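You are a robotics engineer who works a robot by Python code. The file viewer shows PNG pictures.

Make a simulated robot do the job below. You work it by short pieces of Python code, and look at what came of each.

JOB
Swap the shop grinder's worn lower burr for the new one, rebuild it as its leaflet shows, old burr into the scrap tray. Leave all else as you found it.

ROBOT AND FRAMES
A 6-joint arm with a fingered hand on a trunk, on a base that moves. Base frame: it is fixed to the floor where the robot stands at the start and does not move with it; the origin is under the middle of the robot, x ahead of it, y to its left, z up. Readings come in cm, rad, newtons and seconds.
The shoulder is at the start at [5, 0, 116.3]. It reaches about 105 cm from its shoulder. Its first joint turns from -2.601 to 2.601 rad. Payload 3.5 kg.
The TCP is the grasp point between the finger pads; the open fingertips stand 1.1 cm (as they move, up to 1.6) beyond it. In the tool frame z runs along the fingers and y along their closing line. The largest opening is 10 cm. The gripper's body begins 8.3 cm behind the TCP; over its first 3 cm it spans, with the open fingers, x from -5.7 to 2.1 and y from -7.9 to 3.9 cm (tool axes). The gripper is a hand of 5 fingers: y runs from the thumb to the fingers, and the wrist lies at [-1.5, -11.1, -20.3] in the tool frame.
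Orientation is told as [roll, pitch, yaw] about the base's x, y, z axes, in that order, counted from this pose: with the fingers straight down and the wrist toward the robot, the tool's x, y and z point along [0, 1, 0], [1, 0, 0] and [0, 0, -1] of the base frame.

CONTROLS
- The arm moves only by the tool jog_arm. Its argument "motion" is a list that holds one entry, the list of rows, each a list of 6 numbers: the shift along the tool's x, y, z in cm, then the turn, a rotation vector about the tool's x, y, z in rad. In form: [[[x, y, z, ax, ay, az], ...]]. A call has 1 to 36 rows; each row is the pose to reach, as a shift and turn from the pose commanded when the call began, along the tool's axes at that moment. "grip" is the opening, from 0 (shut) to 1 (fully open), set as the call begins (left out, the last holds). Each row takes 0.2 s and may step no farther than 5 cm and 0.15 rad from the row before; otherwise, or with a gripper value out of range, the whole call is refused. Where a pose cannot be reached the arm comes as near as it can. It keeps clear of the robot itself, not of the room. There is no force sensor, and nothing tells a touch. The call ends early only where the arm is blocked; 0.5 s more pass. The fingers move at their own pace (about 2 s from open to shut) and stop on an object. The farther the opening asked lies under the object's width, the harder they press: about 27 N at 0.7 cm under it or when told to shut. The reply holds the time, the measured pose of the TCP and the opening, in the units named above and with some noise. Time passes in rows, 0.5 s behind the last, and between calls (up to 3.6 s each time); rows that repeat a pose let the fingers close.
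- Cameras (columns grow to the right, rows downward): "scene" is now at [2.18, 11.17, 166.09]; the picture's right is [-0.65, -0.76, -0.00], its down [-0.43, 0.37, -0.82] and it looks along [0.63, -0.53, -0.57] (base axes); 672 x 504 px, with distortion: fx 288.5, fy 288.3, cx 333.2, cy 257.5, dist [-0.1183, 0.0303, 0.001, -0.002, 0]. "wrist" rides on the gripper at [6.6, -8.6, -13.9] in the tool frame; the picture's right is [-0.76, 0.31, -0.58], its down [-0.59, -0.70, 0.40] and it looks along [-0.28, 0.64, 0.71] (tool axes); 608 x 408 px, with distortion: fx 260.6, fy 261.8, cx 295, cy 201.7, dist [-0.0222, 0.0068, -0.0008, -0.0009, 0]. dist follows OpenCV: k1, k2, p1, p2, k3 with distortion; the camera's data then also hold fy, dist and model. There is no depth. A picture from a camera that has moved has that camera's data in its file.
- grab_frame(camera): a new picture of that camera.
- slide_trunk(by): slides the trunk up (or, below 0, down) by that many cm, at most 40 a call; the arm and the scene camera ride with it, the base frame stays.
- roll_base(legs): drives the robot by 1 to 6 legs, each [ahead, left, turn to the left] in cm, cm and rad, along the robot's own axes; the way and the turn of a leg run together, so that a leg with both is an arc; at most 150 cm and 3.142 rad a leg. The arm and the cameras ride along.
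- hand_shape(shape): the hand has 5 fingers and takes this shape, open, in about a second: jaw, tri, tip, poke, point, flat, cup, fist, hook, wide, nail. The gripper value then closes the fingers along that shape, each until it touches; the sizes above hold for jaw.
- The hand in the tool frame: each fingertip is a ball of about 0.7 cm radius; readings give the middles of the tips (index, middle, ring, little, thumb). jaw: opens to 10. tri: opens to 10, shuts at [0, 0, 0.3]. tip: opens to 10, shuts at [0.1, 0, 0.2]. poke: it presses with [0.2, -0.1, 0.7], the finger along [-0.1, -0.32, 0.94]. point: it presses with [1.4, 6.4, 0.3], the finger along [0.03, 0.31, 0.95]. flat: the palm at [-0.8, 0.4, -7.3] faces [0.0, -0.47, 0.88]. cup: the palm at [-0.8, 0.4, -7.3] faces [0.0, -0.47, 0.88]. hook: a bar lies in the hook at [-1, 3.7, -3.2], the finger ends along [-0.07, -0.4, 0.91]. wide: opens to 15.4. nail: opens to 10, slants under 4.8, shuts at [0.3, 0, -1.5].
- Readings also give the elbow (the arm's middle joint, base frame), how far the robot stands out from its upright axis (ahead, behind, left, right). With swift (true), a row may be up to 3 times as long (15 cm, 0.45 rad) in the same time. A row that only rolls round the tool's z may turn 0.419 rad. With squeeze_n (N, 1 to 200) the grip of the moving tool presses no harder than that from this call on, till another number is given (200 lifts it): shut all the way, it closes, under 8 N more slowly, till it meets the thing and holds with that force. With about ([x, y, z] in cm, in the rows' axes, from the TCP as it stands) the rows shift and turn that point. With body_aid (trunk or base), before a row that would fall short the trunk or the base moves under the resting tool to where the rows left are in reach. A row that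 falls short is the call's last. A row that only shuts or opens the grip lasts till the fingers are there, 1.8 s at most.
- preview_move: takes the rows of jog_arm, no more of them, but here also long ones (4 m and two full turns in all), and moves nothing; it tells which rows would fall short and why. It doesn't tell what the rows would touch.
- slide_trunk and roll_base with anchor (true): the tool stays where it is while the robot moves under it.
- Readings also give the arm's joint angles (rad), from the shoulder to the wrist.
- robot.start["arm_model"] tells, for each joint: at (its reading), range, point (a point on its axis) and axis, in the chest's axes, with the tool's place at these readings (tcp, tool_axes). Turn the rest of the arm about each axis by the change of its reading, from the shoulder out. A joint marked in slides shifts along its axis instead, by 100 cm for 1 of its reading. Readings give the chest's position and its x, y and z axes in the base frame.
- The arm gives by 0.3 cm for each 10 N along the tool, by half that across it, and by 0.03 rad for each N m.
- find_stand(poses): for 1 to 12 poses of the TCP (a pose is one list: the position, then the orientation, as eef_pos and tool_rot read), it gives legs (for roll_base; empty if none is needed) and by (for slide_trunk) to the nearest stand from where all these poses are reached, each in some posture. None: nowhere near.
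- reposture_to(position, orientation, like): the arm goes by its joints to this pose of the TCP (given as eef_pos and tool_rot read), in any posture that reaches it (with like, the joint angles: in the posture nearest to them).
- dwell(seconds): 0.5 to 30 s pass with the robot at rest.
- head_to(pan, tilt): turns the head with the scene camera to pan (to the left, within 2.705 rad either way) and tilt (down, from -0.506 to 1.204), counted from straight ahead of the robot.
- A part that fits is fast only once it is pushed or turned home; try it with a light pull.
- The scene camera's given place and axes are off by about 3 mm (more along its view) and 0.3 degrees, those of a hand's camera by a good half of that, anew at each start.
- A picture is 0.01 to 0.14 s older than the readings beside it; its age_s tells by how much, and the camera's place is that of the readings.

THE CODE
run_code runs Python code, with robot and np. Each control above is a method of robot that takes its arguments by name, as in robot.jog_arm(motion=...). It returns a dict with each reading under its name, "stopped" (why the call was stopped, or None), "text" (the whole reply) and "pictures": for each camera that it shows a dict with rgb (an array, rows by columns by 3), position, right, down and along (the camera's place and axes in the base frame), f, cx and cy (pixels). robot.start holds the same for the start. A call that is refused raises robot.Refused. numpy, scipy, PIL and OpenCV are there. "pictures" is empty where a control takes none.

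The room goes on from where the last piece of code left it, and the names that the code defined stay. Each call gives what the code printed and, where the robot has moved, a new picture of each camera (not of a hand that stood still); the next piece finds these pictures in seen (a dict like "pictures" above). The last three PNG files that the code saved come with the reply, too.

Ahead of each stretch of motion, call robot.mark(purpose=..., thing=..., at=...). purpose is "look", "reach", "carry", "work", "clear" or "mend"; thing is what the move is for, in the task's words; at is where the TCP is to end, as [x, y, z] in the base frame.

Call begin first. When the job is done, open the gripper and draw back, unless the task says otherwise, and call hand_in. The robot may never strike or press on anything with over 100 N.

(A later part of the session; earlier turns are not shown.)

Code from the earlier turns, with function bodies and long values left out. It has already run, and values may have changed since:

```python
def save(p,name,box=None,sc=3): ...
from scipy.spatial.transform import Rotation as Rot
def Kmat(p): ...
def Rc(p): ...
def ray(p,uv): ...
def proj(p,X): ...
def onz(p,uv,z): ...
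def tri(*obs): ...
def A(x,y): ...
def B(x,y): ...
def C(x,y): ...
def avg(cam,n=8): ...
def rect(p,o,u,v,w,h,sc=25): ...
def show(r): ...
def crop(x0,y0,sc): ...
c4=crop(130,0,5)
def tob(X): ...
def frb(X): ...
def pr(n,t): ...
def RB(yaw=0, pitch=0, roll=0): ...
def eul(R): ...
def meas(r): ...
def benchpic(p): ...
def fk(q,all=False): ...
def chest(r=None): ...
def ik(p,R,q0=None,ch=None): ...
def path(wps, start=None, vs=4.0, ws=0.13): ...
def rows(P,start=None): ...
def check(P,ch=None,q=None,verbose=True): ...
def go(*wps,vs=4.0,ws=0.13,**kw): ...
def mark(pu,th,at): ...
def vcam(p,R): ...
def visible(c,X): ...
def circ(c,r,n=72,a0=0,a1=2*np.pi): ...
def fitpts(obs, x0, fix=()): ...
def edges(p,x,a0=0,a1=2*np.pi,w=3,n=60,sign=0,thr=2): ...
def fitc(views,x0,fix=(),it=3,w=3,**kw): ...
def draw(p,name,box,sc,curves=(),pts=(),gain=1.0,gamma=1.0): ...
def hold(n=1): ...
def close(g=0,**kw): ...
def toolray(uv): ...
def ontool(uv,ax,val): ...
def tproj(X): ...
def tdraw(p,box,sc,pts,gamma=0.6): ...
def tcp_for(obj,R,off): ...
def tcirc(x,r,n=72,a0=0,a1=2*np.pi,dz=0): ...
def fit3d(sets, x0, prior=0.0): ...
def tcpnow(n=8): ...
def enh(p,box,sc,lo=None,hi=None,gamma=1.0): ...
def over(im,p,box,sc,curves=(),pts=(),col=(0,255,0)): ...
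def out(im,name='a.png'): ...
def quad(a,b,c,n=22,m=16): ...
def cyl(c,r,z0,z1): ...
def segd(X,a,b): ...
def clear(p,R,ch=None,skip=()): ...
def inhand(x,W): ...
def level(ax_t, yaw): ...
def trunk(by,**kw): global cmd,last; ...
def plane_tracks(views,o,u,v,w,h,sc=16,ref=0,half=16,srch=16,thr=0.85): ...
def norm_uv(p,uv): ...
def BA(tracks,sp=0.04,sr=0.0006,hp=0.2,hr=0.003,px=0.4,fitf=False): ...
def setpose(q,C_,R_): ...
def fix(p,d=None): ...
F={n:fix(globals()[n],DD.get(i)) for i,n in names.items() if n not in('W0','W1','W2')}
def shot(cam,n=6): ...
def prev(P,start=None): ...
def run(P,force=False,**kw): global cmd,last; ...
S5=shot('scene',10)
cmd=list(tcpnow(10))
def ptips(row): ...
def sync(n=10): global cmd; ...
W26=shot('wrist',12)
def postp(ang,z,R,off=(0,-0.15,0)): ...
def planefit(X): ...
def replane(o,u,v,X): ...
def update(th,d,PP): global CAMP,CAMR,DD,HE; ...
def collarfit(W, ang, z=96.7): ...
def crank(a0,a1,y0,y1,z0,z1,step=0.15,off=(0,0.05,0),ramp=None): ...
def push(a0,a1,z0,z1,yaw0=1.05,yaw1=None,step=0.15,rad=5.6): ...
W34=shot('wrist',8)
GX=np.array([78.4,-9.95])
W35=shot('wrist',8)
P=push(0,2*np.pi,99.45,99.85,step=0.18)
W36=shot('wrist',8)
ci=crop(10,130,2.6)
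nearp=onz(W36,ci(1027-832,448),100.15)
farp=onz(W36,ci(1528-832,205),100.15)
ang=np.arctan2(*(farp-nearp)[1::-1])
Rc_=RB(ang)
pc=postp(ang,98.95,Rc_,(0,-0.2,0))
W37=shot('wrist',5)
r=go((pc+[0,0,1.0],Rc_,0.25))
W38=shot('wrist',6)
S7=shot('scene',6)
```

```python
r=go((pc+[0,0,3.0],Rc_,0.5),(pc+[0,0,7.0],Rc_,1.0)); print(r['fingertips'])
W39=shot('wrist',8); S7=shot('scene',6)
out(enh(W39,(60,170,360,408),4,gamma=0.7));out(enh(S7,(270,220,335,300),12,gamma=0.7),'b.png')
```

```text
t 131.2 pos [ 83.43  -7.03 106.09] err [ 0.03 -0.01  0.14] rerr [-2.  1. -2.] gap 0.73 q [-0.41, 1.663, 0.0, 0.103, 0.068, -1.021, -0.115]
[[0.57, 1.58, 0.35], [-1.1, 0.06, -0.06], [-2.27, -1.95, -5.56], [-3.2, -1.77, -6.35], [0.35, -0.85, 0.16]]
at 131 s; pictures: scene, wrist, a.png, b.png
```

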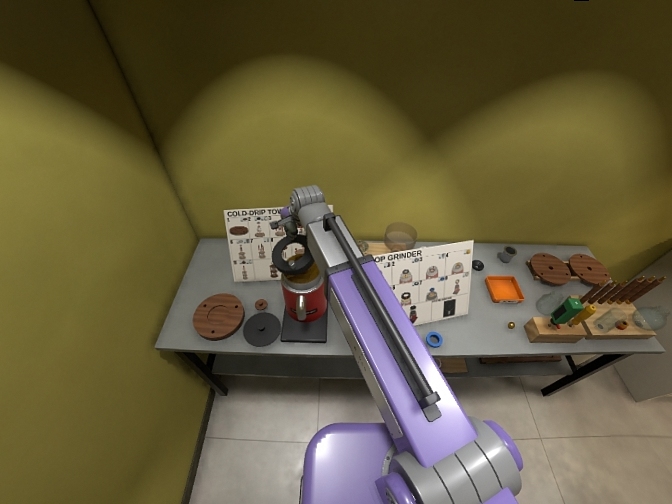

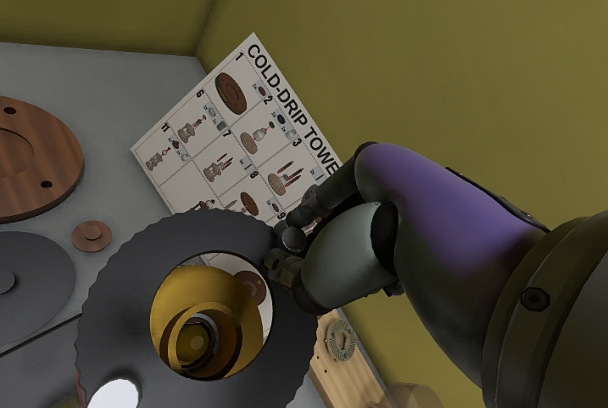

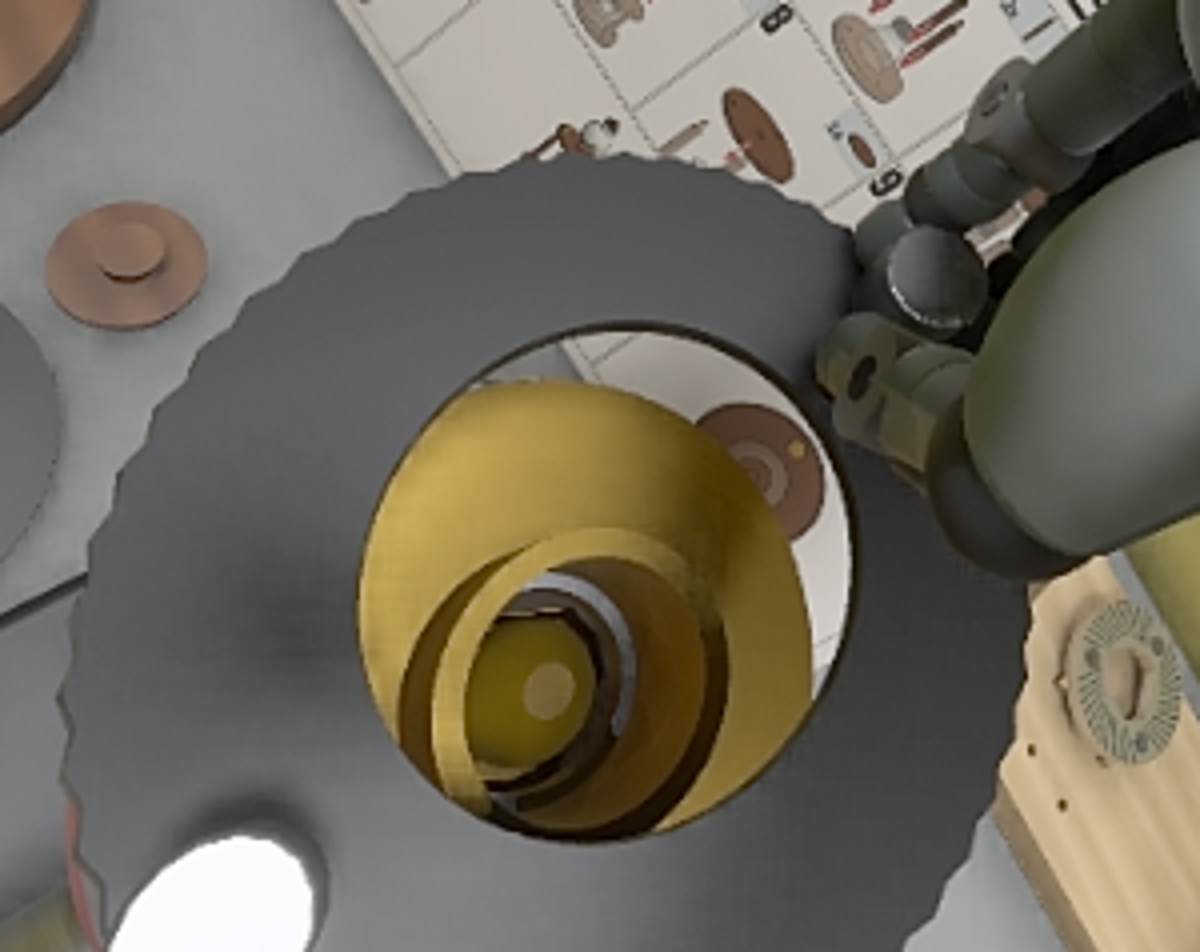

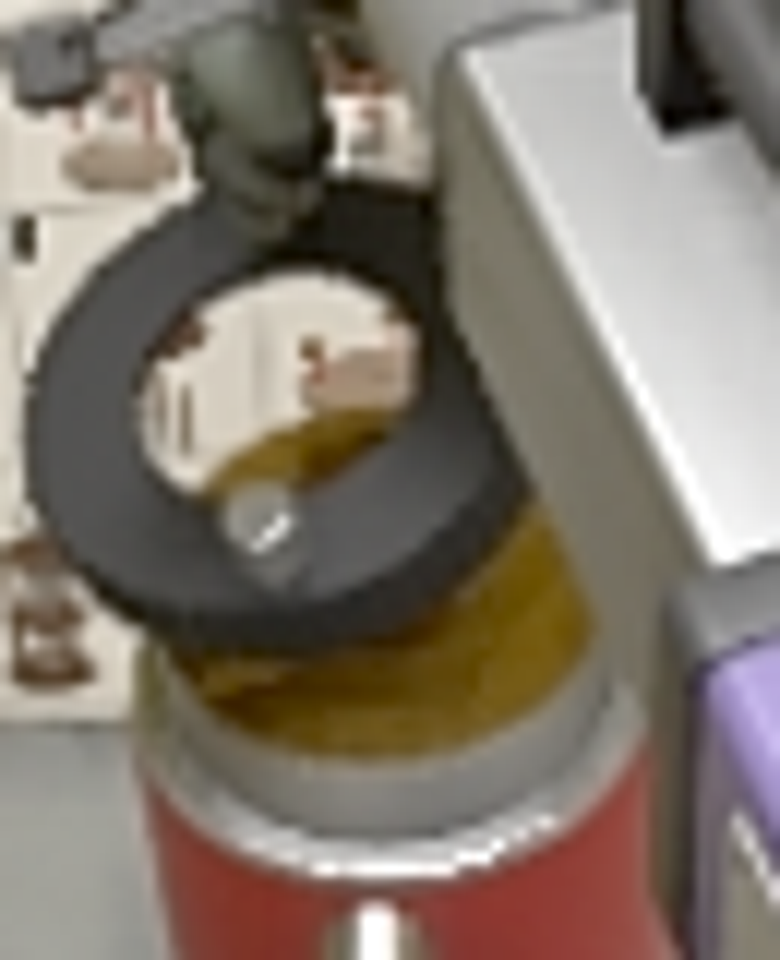

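```python
cj=crop(60,170,4)
hole39=[cj(*q) for q in[(620,319),(500,352),(400,450),(357,590),(400,740),(490,820),(590,843),(720,800),(820,690),(860,560),(820,410),(730,342)]]
out39=[cj(*q) for q in[(560,153),(400,198),(250,295),(150,420),(80,590),(62,700),(690,165),(820,215),(1030,640),(1000,770),(940,900)]]
for t0 in([0,0],[0.2,-0.2],[-0.2,-0.2]):
    x,e=fit3d([(W39,hole39,3.55,0),(W39,out39,6.7,0)],[78.4,-8,103,*t0]); print(x,e)
print(inhand(x,W39))
print('carrier',fitpts([(W39,[cj(*q) for q in[(480,385),(560,380),(660,405),(750,480),(800,580),(812,690)]])],[78.4,-9.95,96,6],fix=(0,1)))
M=Rot.from_rotvec([x[3],x[4],0]).as_matrix(); print('lowest',tcirc(x,6.7,dz=-2.6)[:,2].min())
```

```text
[ 78.48  -7.7  103.68  -0.16  -0.17] 0.92
[ 78.48  -7.7  103.68  -0.16  -0.17] 0.92
[ 78.48  -7.7  103.68  -0.16  -0.17] 0.92
(array([ 1.9 , -4.69,  2.44]), array([ 0.22, -0.06, -0.97]))
carrier (array([78.4 , -9.95, 95.78,  6.36]), 0.12)
lowest 99.60266669536546
at 131 s; pictures: none, as the robot has not moved
```

```python
print([onz(F['W2b'],c4(*q),73.3) for q in[(602,228),(578,113),(742,352),(572,707)]])
cc_,cax=inhand(x,W39)
COLP=np.array([67.4,-74.0])
def objp(c,R,off): return np.array(c,float)-R@off
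Ra=level(cax,0.5);Rb_=level(cax,0.0);Rc2=level(cax,-0.6)
P=path([(objp([78.5,-8,106],Ra,cc_),Ra,1.5),(objp([78,-30,106.5],Rb_,cc_),Rb_),(objp([74,-58,103],Rc2,cc_),Rc2),(objp([*COLP,92],Rc2,cc_),Rc2),(objp([*COLP,80],Rc2,cc_),Rc2),(objp([*COLP,77.5],Rc2,cc_),Rc2,1.3)],vs=3.0,ws=0.1)
check(P);print(min(clear(*q) for q in P))
mark('carry','collar',P[-1][0]-[0,0,2.7])
r=run(P);print(r['fingertips'])
W40=shot('wrist',8)
out(enh(W40,(60,130,360,408),4,gamma=0.7))
```

```text
[array([ 99.36, -74.43,  73.3 ]), array([106.38, -68.95,  73.3 ]), array([100.12, -83.58,  73.3 ]), array([ 70.68, -88.56,  73.3 ])]
35 / 36 [ 70.05 -78.67  79.15] q [ 0.85  1.19  0.    0.11  0.49 -0.71 -0.45]  []
[(9.7, 'drivers', 'palm'), (12.2, 'shop', 'palm')]
t 139.8 pos [ 70.06 -78.7   79.32] err [ 0.01 -0.03  0.17] rerr [-3.  2. -2.] gap 0.0 q [0.843, 1.192, 0.0, 0.103, 0.475, -0.702, -0.438]
[[1.29, 1.31, 0.41], [-0.89, 0.11, 0.46], [-2.32, -1.92, -5.45], [-3.26, -1.67, -6.03], [-0.4, -0.5, 0.3]]
at 140 s; pictures: scene, wrist, a.png
```

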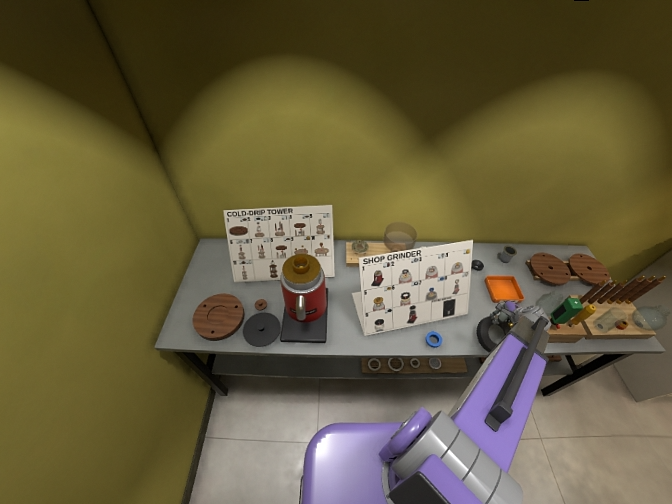

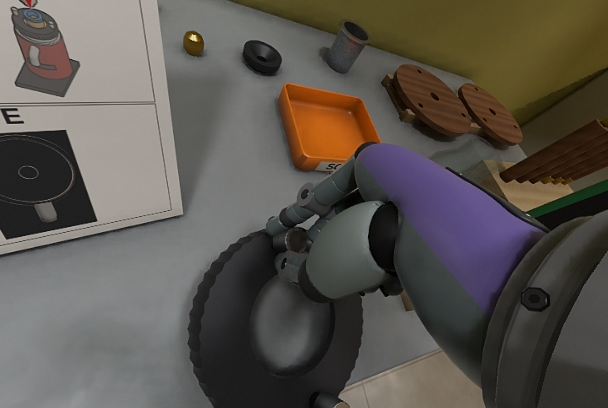

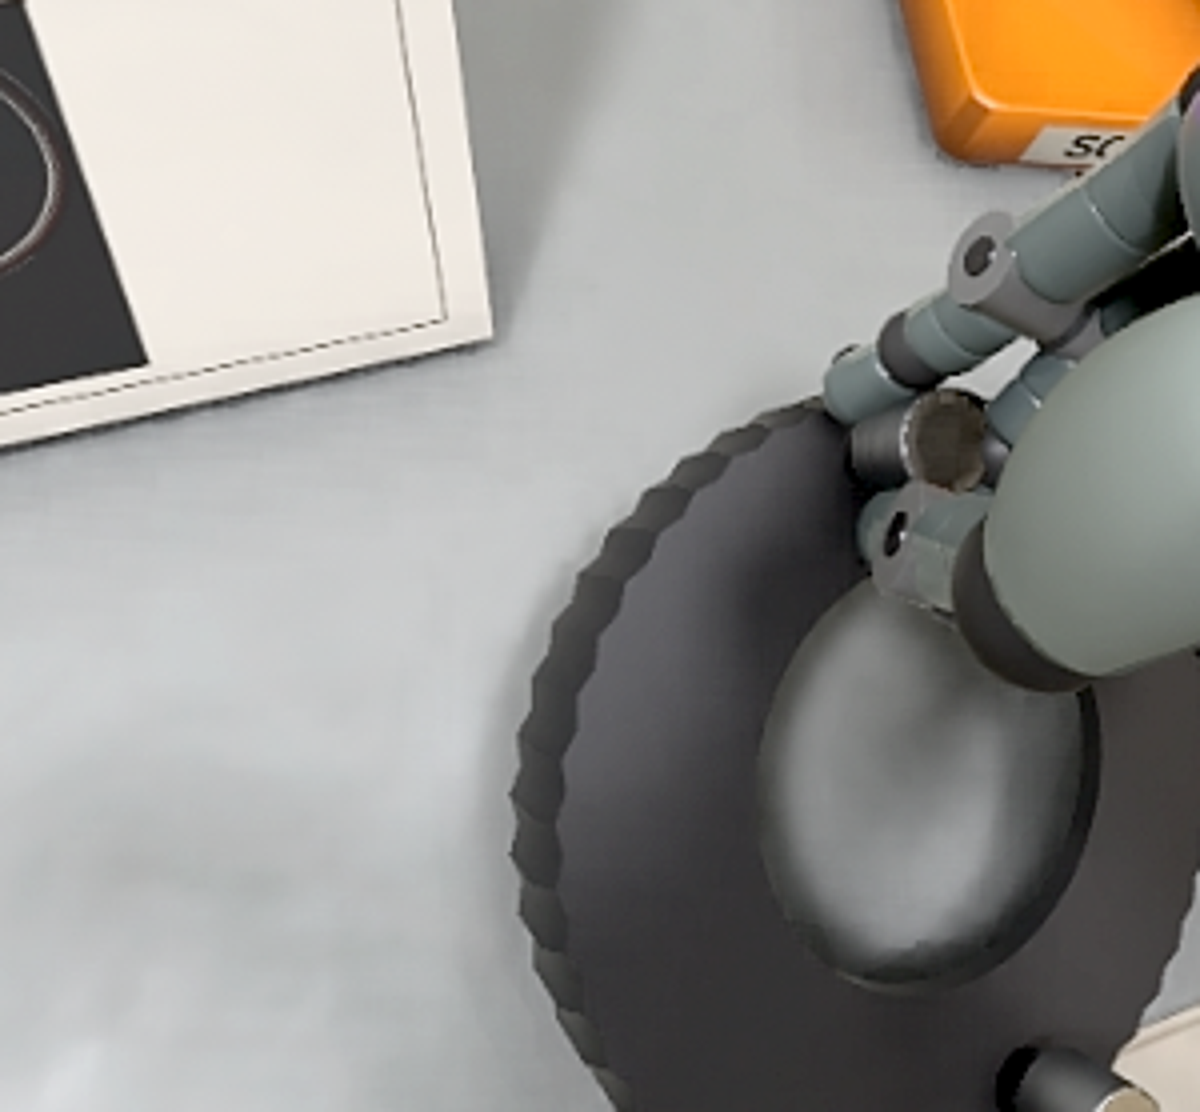

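```python
ck=crop(60,130,4)
hole40=[ck(*q) for q in[(850,585),(790,650),(757,770),(780,900),(840,975),(910,995),(1010,960),(1080,860),(1100,750)]]
out40=[ck(*q) for q in[(800,415),(725,465),(655,545),(600,640),(568,750),(560,860),(570,960),(600,1060),(1198,860),(1160,990)]]
for t0 in([0,0],[0.2,-0.2],[0.3,0.2]):
    x,e=fit3d([(W40,hole40,3.55,0),(W40,out40,6.65,0)],[66,-77,77,*t0]); print(x,e)
print(inhand(x,W40),'lowest',tcirc(x,6.7,dz=-2.6)[:,2].min(), tcirc(x,6.7,dz=-2.6)[:,2].max())
print('leaf corner',onz(W40,ck(492,340),72.3),tri((W40,ck(492,340)),(F['W3'],(120,390.5)),(W26,(378,377))),'tray',onz(W40,ck(945,155),72.2))
b=(160,200,400,408)
out(over(enh(W40,b,5,gamma=0.7),W40,b,5,[tcirc(x,6.65),tcirc(x,3.55),tcirc(x,6.65,dz=-2.6)]))
```

```text
[ 65.81 -79.57  76.23   0.16  -0.25] 0.68
[ 65.81 -79.57  76.23   0.16  -0.25] 0.68
[ 65.81 -79.57  76.23   0.16  -0.25] 0.68
(array([-3.7 , -2.85,  2.52]), array([-0.06, -0.18, -0.98])) lowest 71.79046633414353 75.70400796536475
leaf corner [ 76.13 -72.59  72.3 ] (array([ 76.35, -72.66,  72.44]), [0.27, 0.21, 0.06]) tray [ 81.82 -84.98  72.2 ]
at 140 s; pictures: a.png
```

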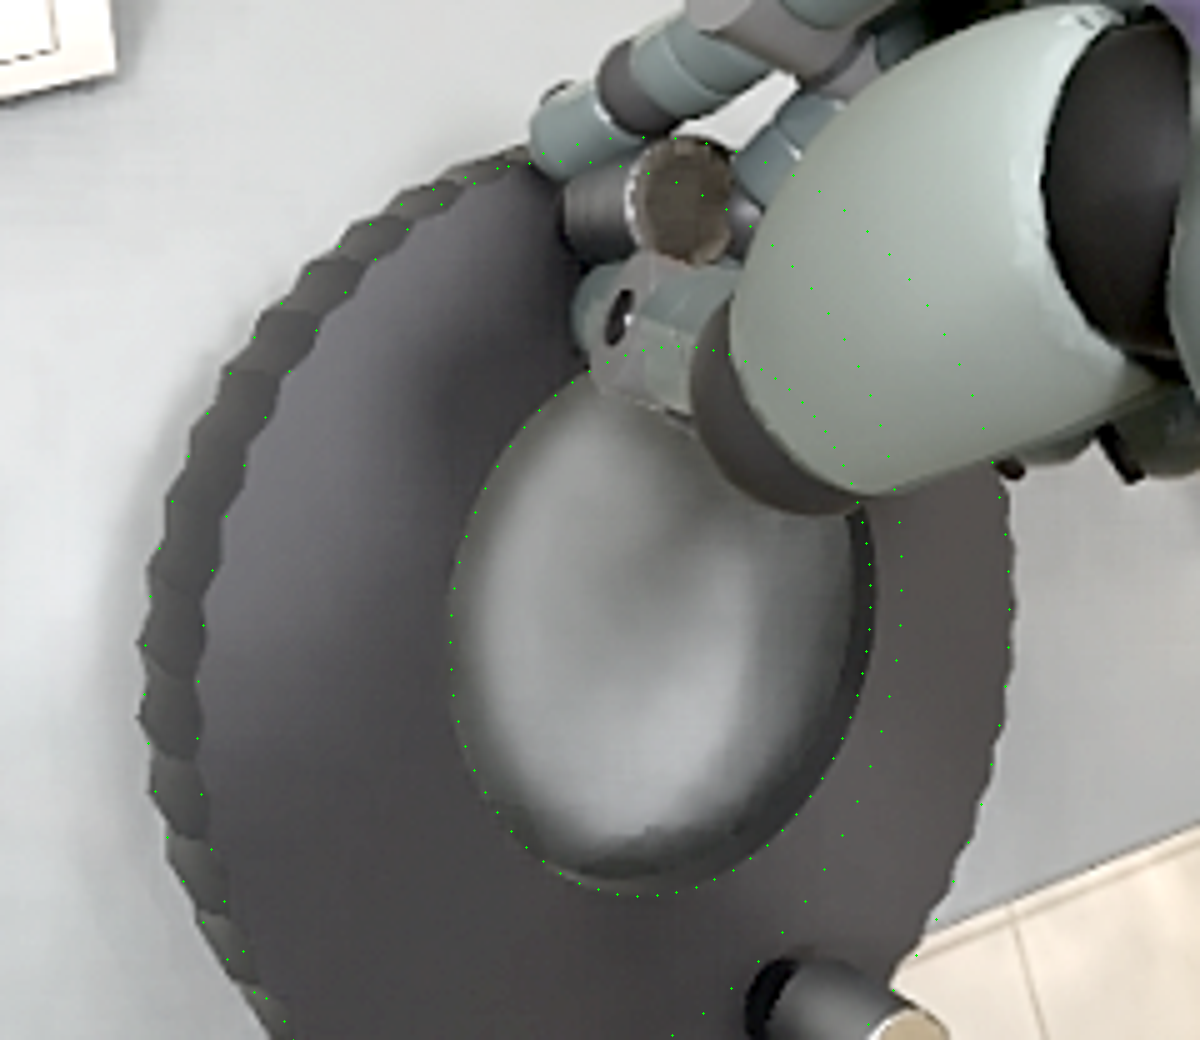

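```python
cc_,cax=inhand(x,W40)
Rn=Rot.from_rotvec([-x[3],-x[4],0]).as_matrix()@cmd[1]
pn=objp([66.9,-77.8,74.85],Rn,cc_); print(pn,eul(Rn))
P=path([(pn,Rn,0.6)],ws=0.05); print(min(clear(*q) for q in P))
mark('carry','collar',pn)
r=run(P);print(r['fingertips'])
W41=shot('wrist',5)
out(enh(W41,(160,200,400,408),4,gamma=0.7))
```

```text
[ 71.75 -76.58  76.63] [-0.05  0.18 -0.63]
[(6.9, 'shop', 'palm'), (10.6, 'shop', 'cam')]
t 142.2 pos [ 71.68 -76.51  76.81] err [-0.06  0.07  0.18] rerr [ 2. -4.  1.] gap 0.0 q [0.684, 1.189, 0.0, 0.117, -0.031, -0.716, -0.042]
[[1.29, 1.31, 0.41], [-0.89, 0.11, 0.46], [-2.23, -1.93, -5.51], [-3.18, -1.64, -6.29], [-0.4, -0.5, 0.3]]
at 142 s; pictures: scene, wrist, a.png
```

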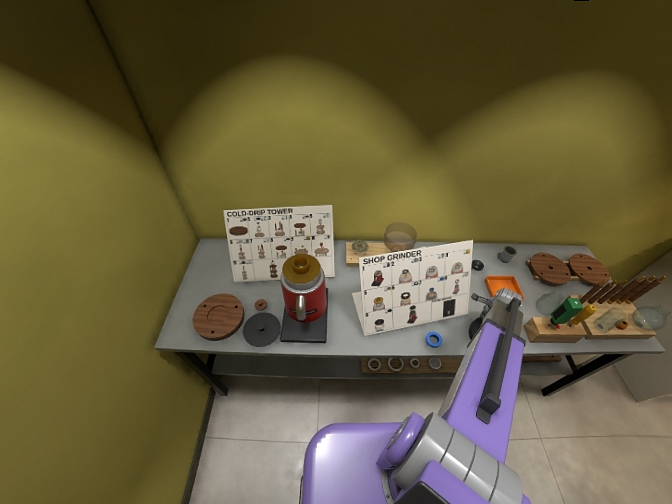

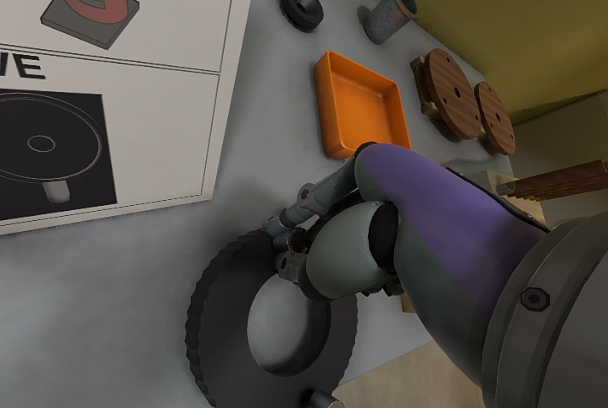

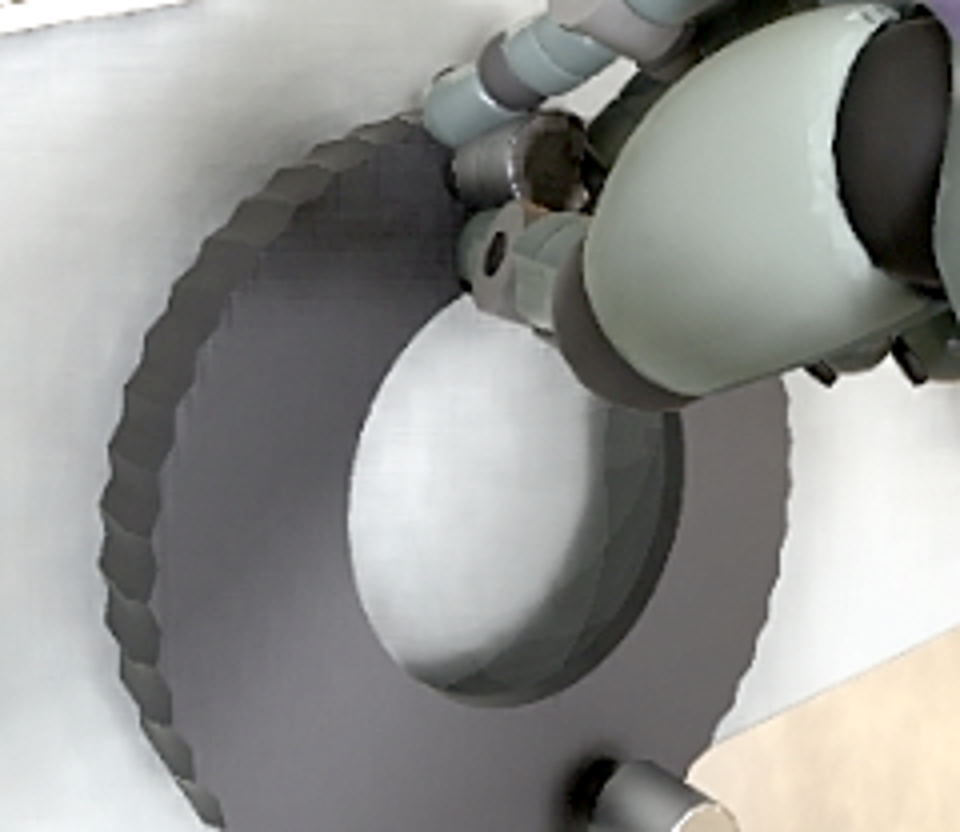

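```python
go((cmd[0]-[0,0,0.25],None))
mark('clear','collar',cmd[0]+[0,0,8])
close(0.3)
go((cmd[0]+[-0.5,0,8],RB(-0.6),2.5))
W42=shot('wrist',8)
mark('reach','upper burr carrier',[*GX,98.2])
R1=RB(0.45)
P=path([([72,-76,100],RB(-0.55)),([80,-58,106],RB(-0.3)),([84,-30,106],RB(0.2)),([*GX,103.5],R1)]);check(P);print(min(clear(*q) for q in P))
run(P,grip=0.75)
W43=shot('wrist',8)
out(enh(W42,(100,130,400,408),3.5,gamma=0.7));out(enh(W43,(130,170,350,390),5,gamma=0.7),'b.png')
```

```text
t 142.8 pos [ 71.85 -76.53  76.54] err [0.1  0.04 0.16] rerr [ 4. -2.  1.] gap 0.0 q [0.686, 1.187, 0.0, 0.119, -0.031, -0.716, -0.044]
t 145.7 pos [ 71.84 -76.51  76.52] err [0.09 0.07 0.14] rerr [3. 3. 1.] gap 3.08 q [0.684, 1.187, 0.0, 0.12, -0.037, -0.719, -0.04]
tips [[0.96, 3.0, 0.43], [-1.03, 1.55, 0.21], [-2.31, -1.72, -4.19], [-3.25, -1.63, -4.92], [0.07, -2.29, 0.27]]
t 147.2 pos [ 71.28 -76.63  84.32] err [ 0.03 -0.05 -0.06] rerr [-2. -2. -2.] gap 3.59 q [0.719, 1.264, 0.0, 0.061, 0.101, -0.62, -0.162]
23 / 24 [ 78.4   -9.95 103.5 ] q [-0.42  1.62  0.    0.04  0.01 -0.98 -0.01]  []
[(10.8, 'grinder', 'palm'), (14.9, 'grinder', 'flange')]
t 153.2 pos [ 78.66  -9.86 103.24] err [ 0.26  0.09 -0.26] rerr [ 2. -0.  0.] gap 7.48 q [-0.415, 1.623, 0.0, 0.044, 0.012, -0.976, -0.017]
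at 153 s; pictures: scene, wrist, a.png, b.png
```

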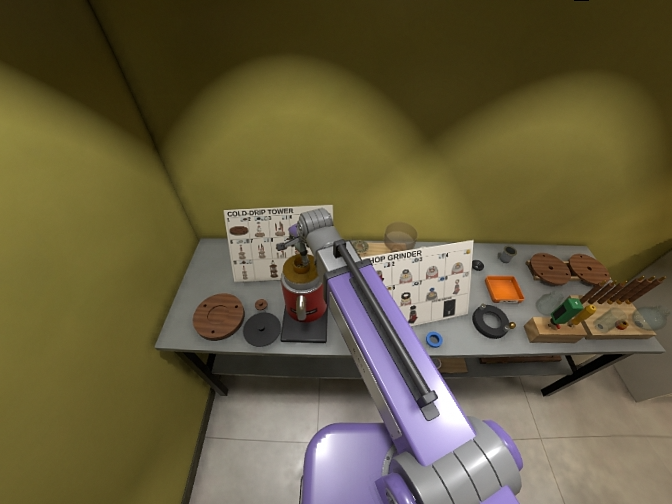

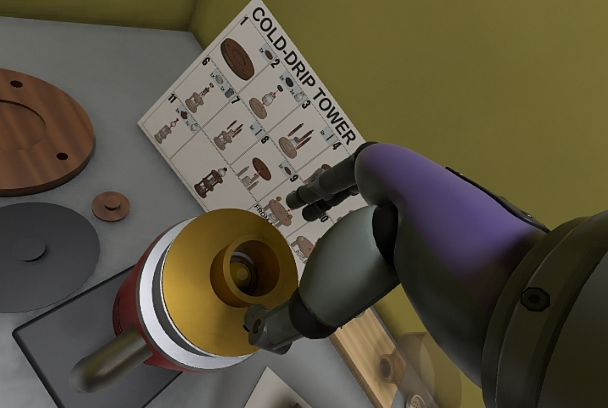

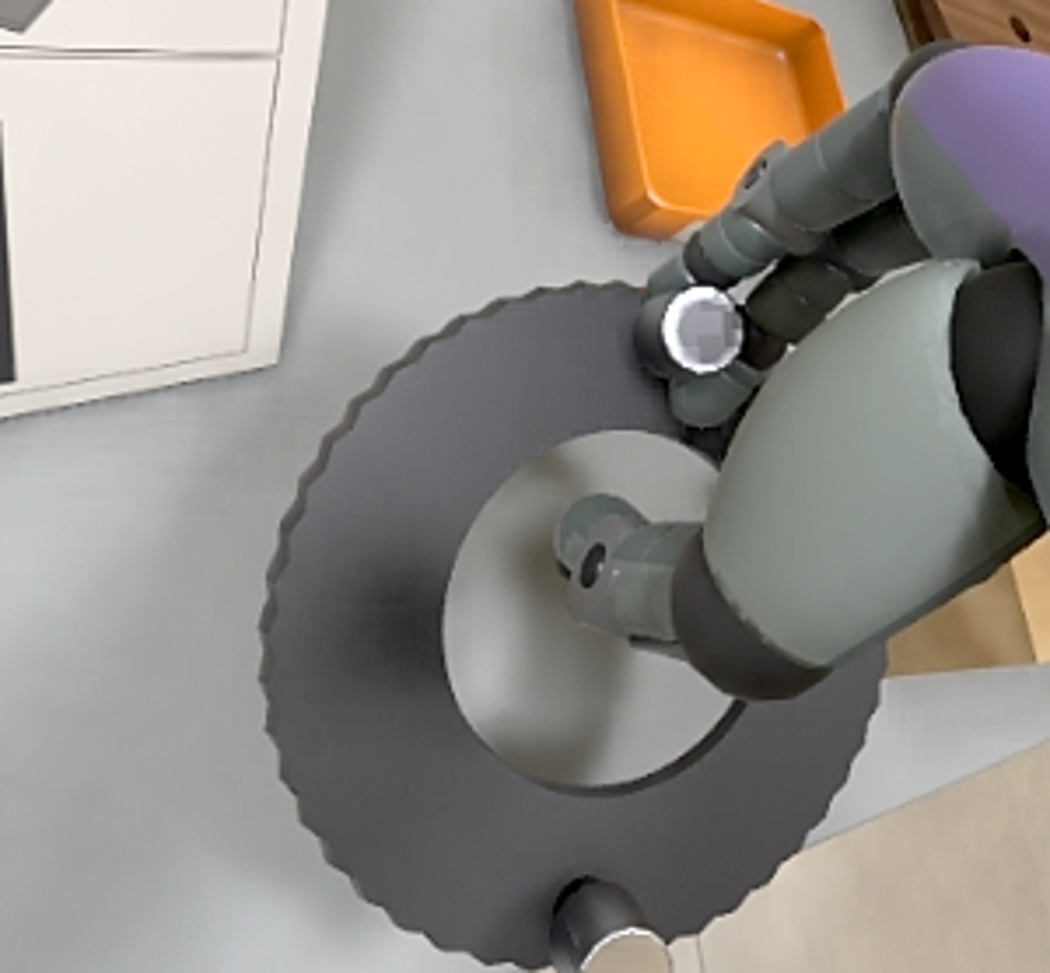

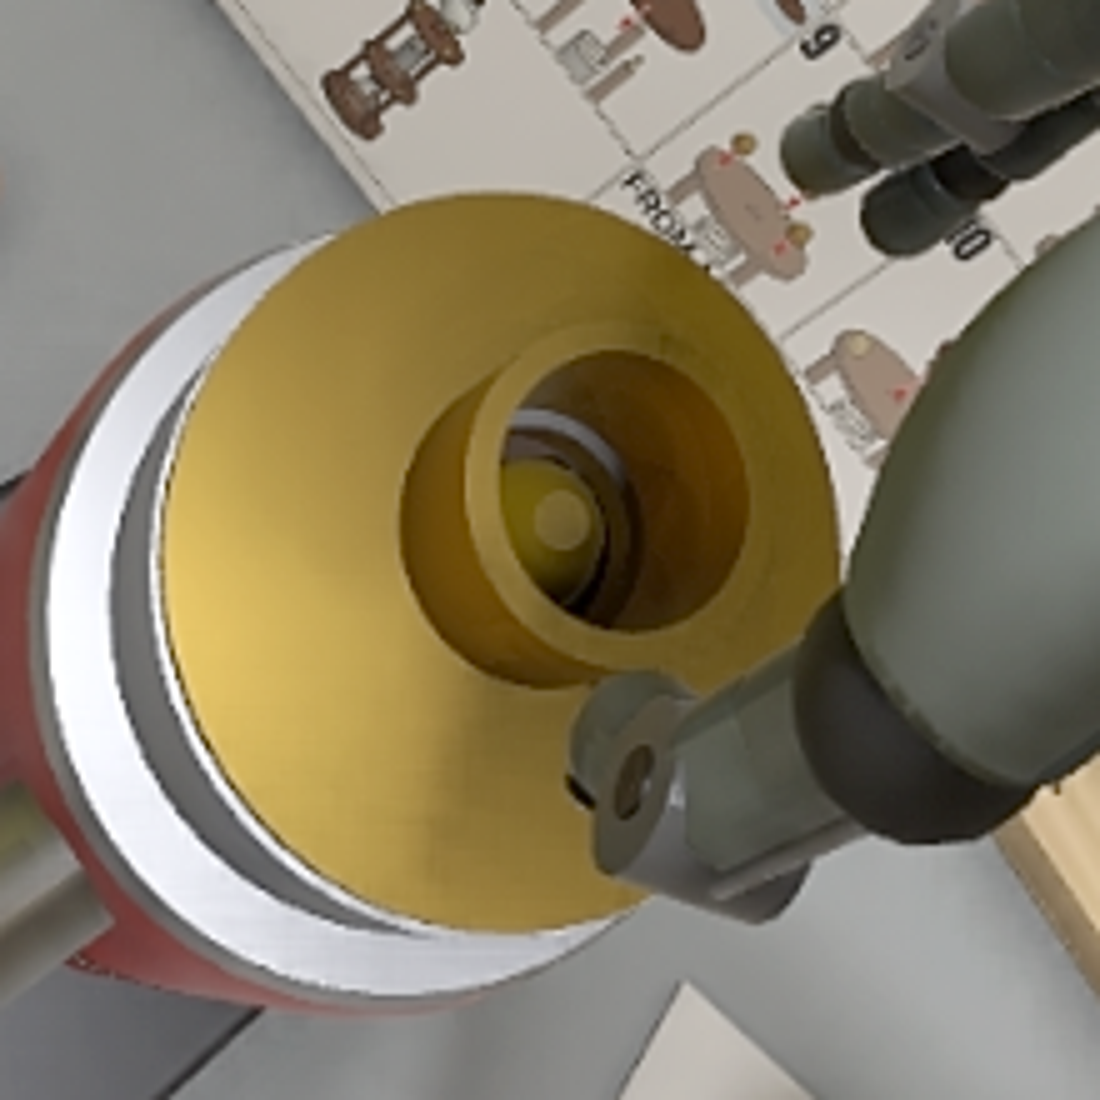

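```python
S8=shot('scene',12)
b=(410,255,560,360)
out(np.vstack([enh(S5,b,7,lo=0,hi=220),enh(S8,b,7,lo=0,hi=220)]))
print(fitc([(S8,)],[*onz(S8,(491,319),74.8)[:2],74.8,3.55],fix=(2,)),onz(S8,(512,325),73.3),onz(S5,(511,325),73.3))
```

```text
(array([ 72.09, -80.03,  74.8 ,   3.32]), 0.28, [42]) [ 70.52 -88.66  73.3 ] [ 70.5  -88.29  73.3 ]
at 153 s; pictures: a.png
```

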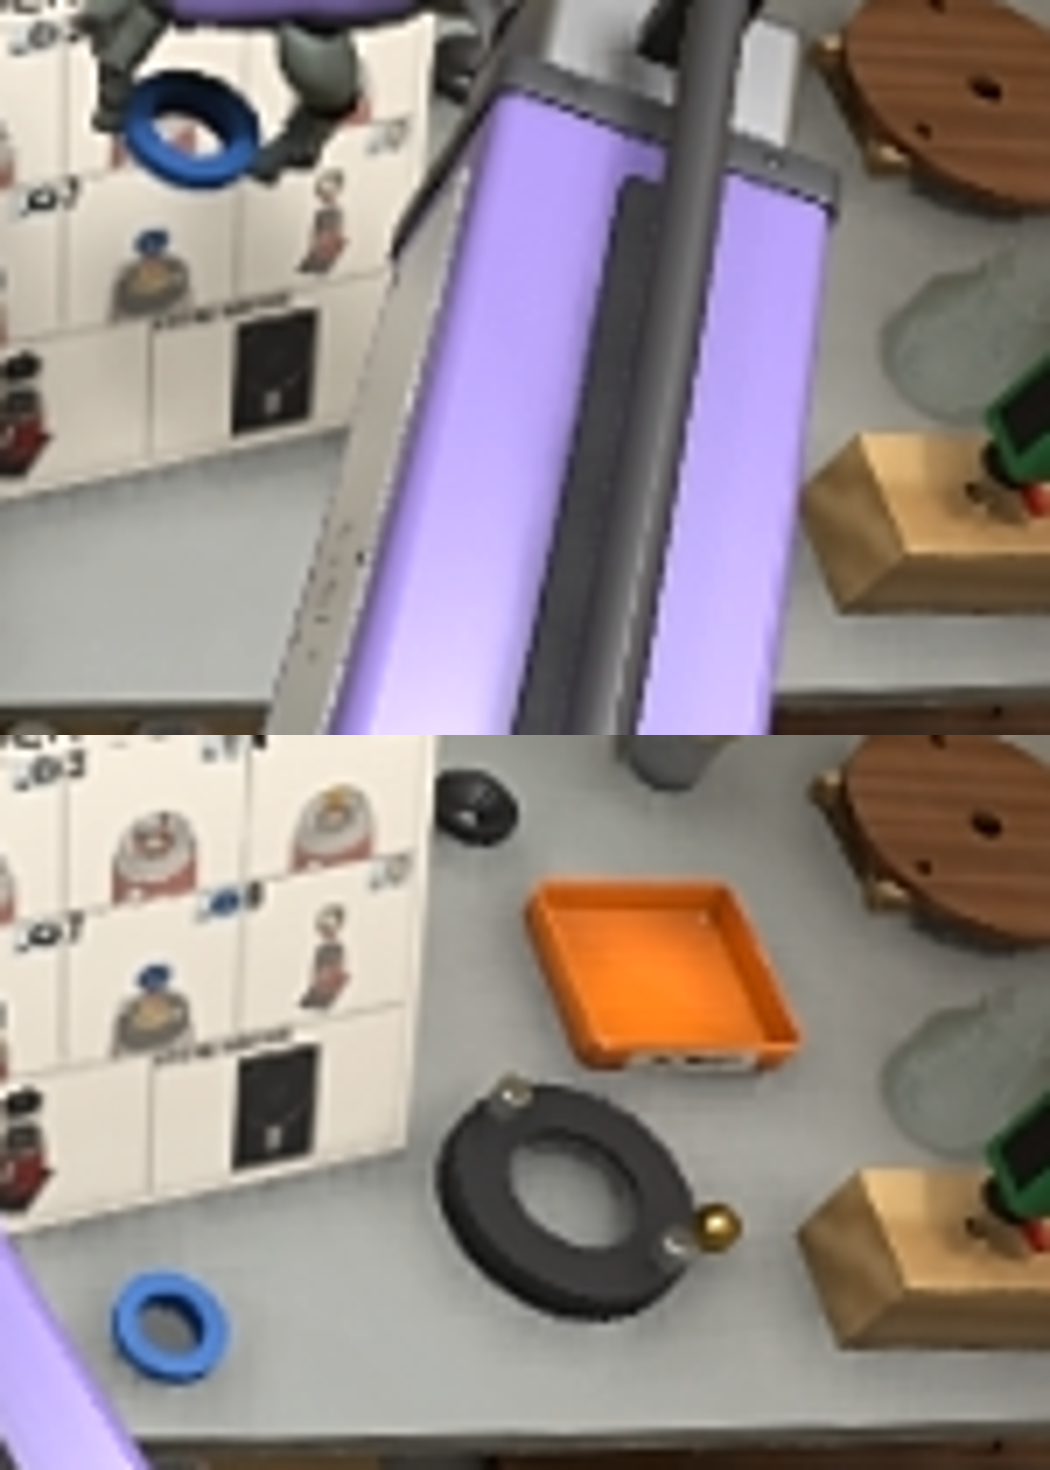

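```python
print('neck',fitc([(W43,)],[*GX,99.05,2.18],fix=(3,)),'flange',fitc([(W43,-0.5,3.6)],[*GX,96,6.2],fix=(0,1)))
sync()
pk=np.array([GX[0]-0.1,GX[1]-0.05,98.05])
mark('reach','upper burr carrier',pk)
go((pk+[0,0,2],R1,2),(pk,R1,1))
close(0,squeeze_n=20)
W44=shot('wrist',5)
mark('carry','upper burr carrier',pk+[0,0,6])
r=go((pk+[0,0,1.5],R1,0.4)); print(r['fingertips'])
W45=shot('wrist',5)
out(np.hstack([enh(W,(130,170,350,390),3.8,gamma=0.7) for W in(W44,W45)]))
```

```text
neck (array([78.36, -9.88, 98.82,  2.18]), 0.23, [60]) flange (array([78.4 , -9.95, 95.74,  6.26]), 0.49, [58])
sync shift [-0.   -0.02  0.01] mrad [ 0.2 -0.  -0.3] rms 0.026
t 154.3 pos [78.48 -9.94 98.01] err [ 0.18  0.06 -0.04] rerr [ 2. -0.  0.] gap 7.48 q [-0.414, 1.518, 0.0, 0.04, 0.014, -0.873, -0.021]
t 156.9 pos [78.45 -9.95 97.98] err [ 0.15  0.05 -0.07] rerr [ 0.  1. -0.] gap 4.56 q [-0.415, 1.518, 0.0, 0.04, 0.014, -0.874, -0.021]
tips [[0.96, 3.17, 0.39], [-0.92, 3.0, 0.37], [-2.26, -1.92, -4.88], [-3.18, -1.71, -5.87], [0.04, -3.1, 0.33]]
t 158.0 pos [ 78.37 -10.08  99.53] err [ 0.07 -0.08 -0.02] rerr [ 0.  1. -0.] gap 4.53 q [-0.417, 1.552, 0.0, 0.038, 0.012, -0.906, -0.017]
[[0.78, 3.18, 0.55], [-0.92, 3.0, 0.37], [-2.29, -1.89, -5.5], [-3.19, -1.76, -6.31], [0.04, -3.1, 0.33]]
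at 158 s; pictures: scene, wrist, a.png
```

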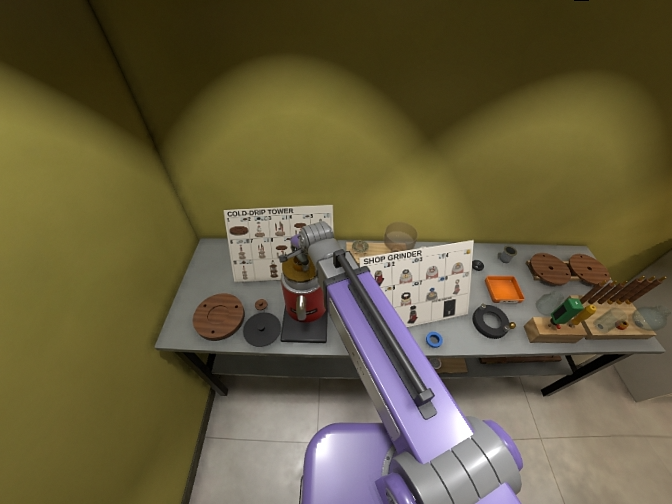

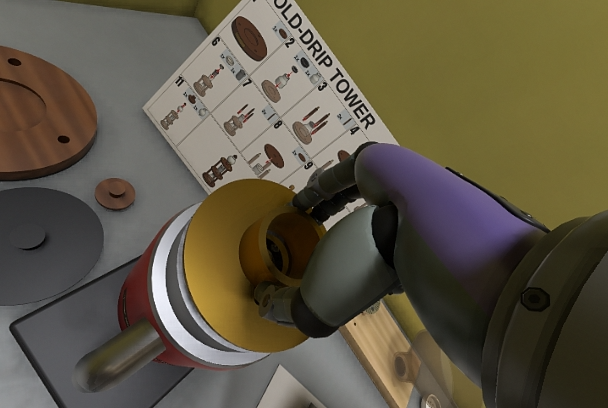

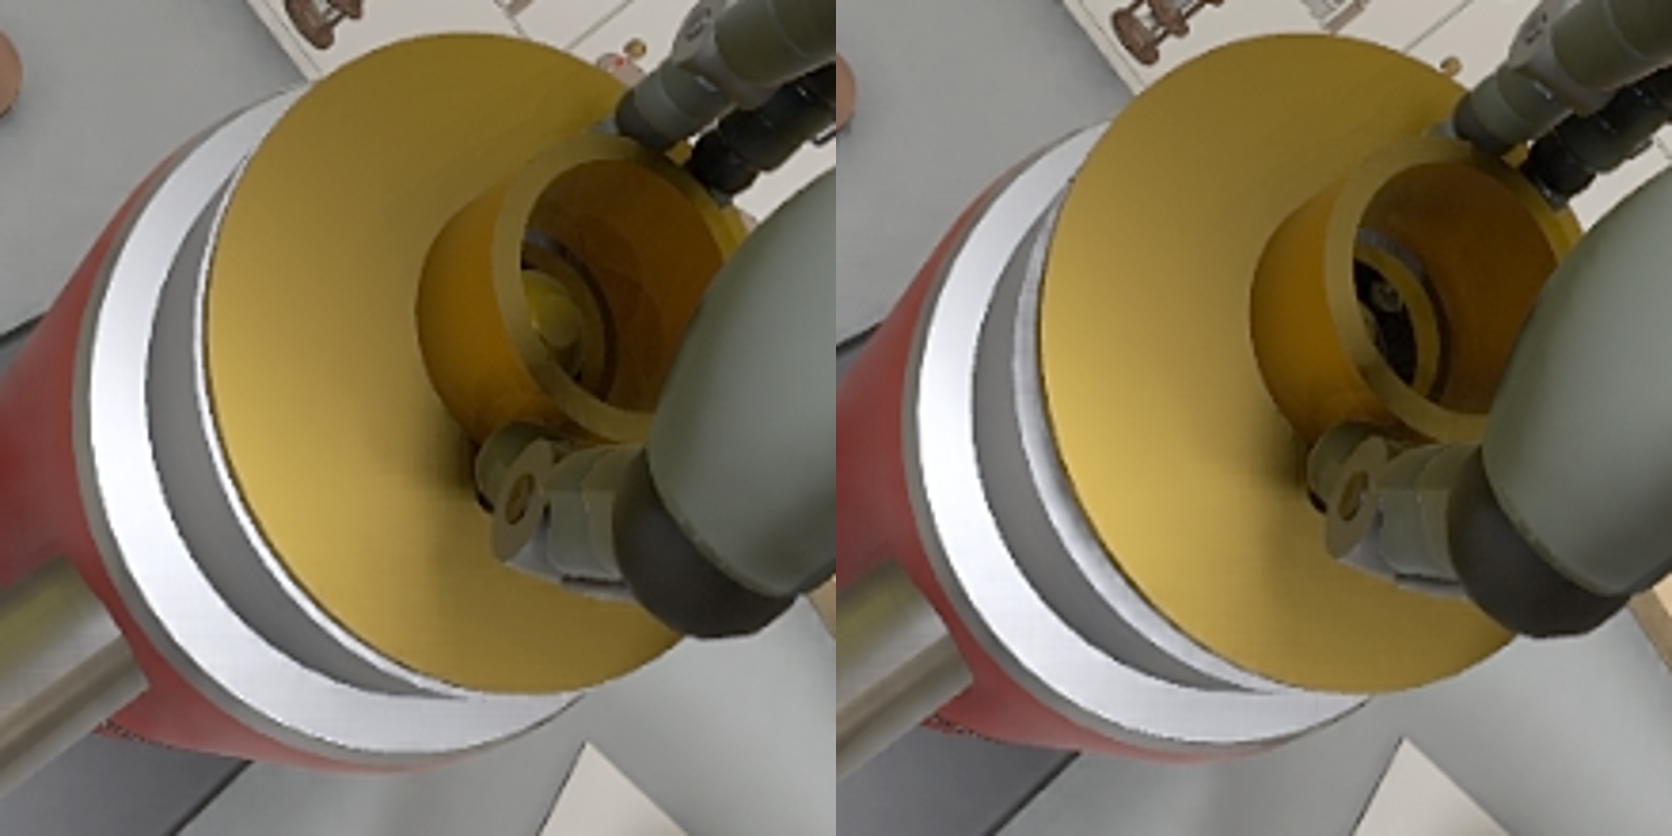

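```python
r=go((pk+[0,0,4],R1,0.8),(pk+[0,0,9],R1,1.7)); print(r['fingertips'])
W46=shot('wrist',10);S9=shot('scene',8)
out(enh(W46,(235,195,335,295),10,gamma=0.5));out(enh(S9,(270,220,335,300),12,gamma=0.7),'b.png')
out(enh(W34,(140,190,260,310),9,gamma=0.6),'c.png')
```

```text
t 160.2 pos [ 78.27 -10.   107.25] err [-0.03  0.    0.2 ] rerr [ 1.  2. -0.] gap 4.49 q [-0.415, 1.698, 0.0, 0.044, 0.01, -1.052, -0.016]
[[0.78, 3.18, 0.55], [-0.92, 3.0, 0.37], [-2.29, -1.89, -5.5], [-3.19, -1.76, -6.31], [-0.06, -3.04, 0.29]]
at 160 s; pictures: scene, wrist, a.png, b.png, c.png
```

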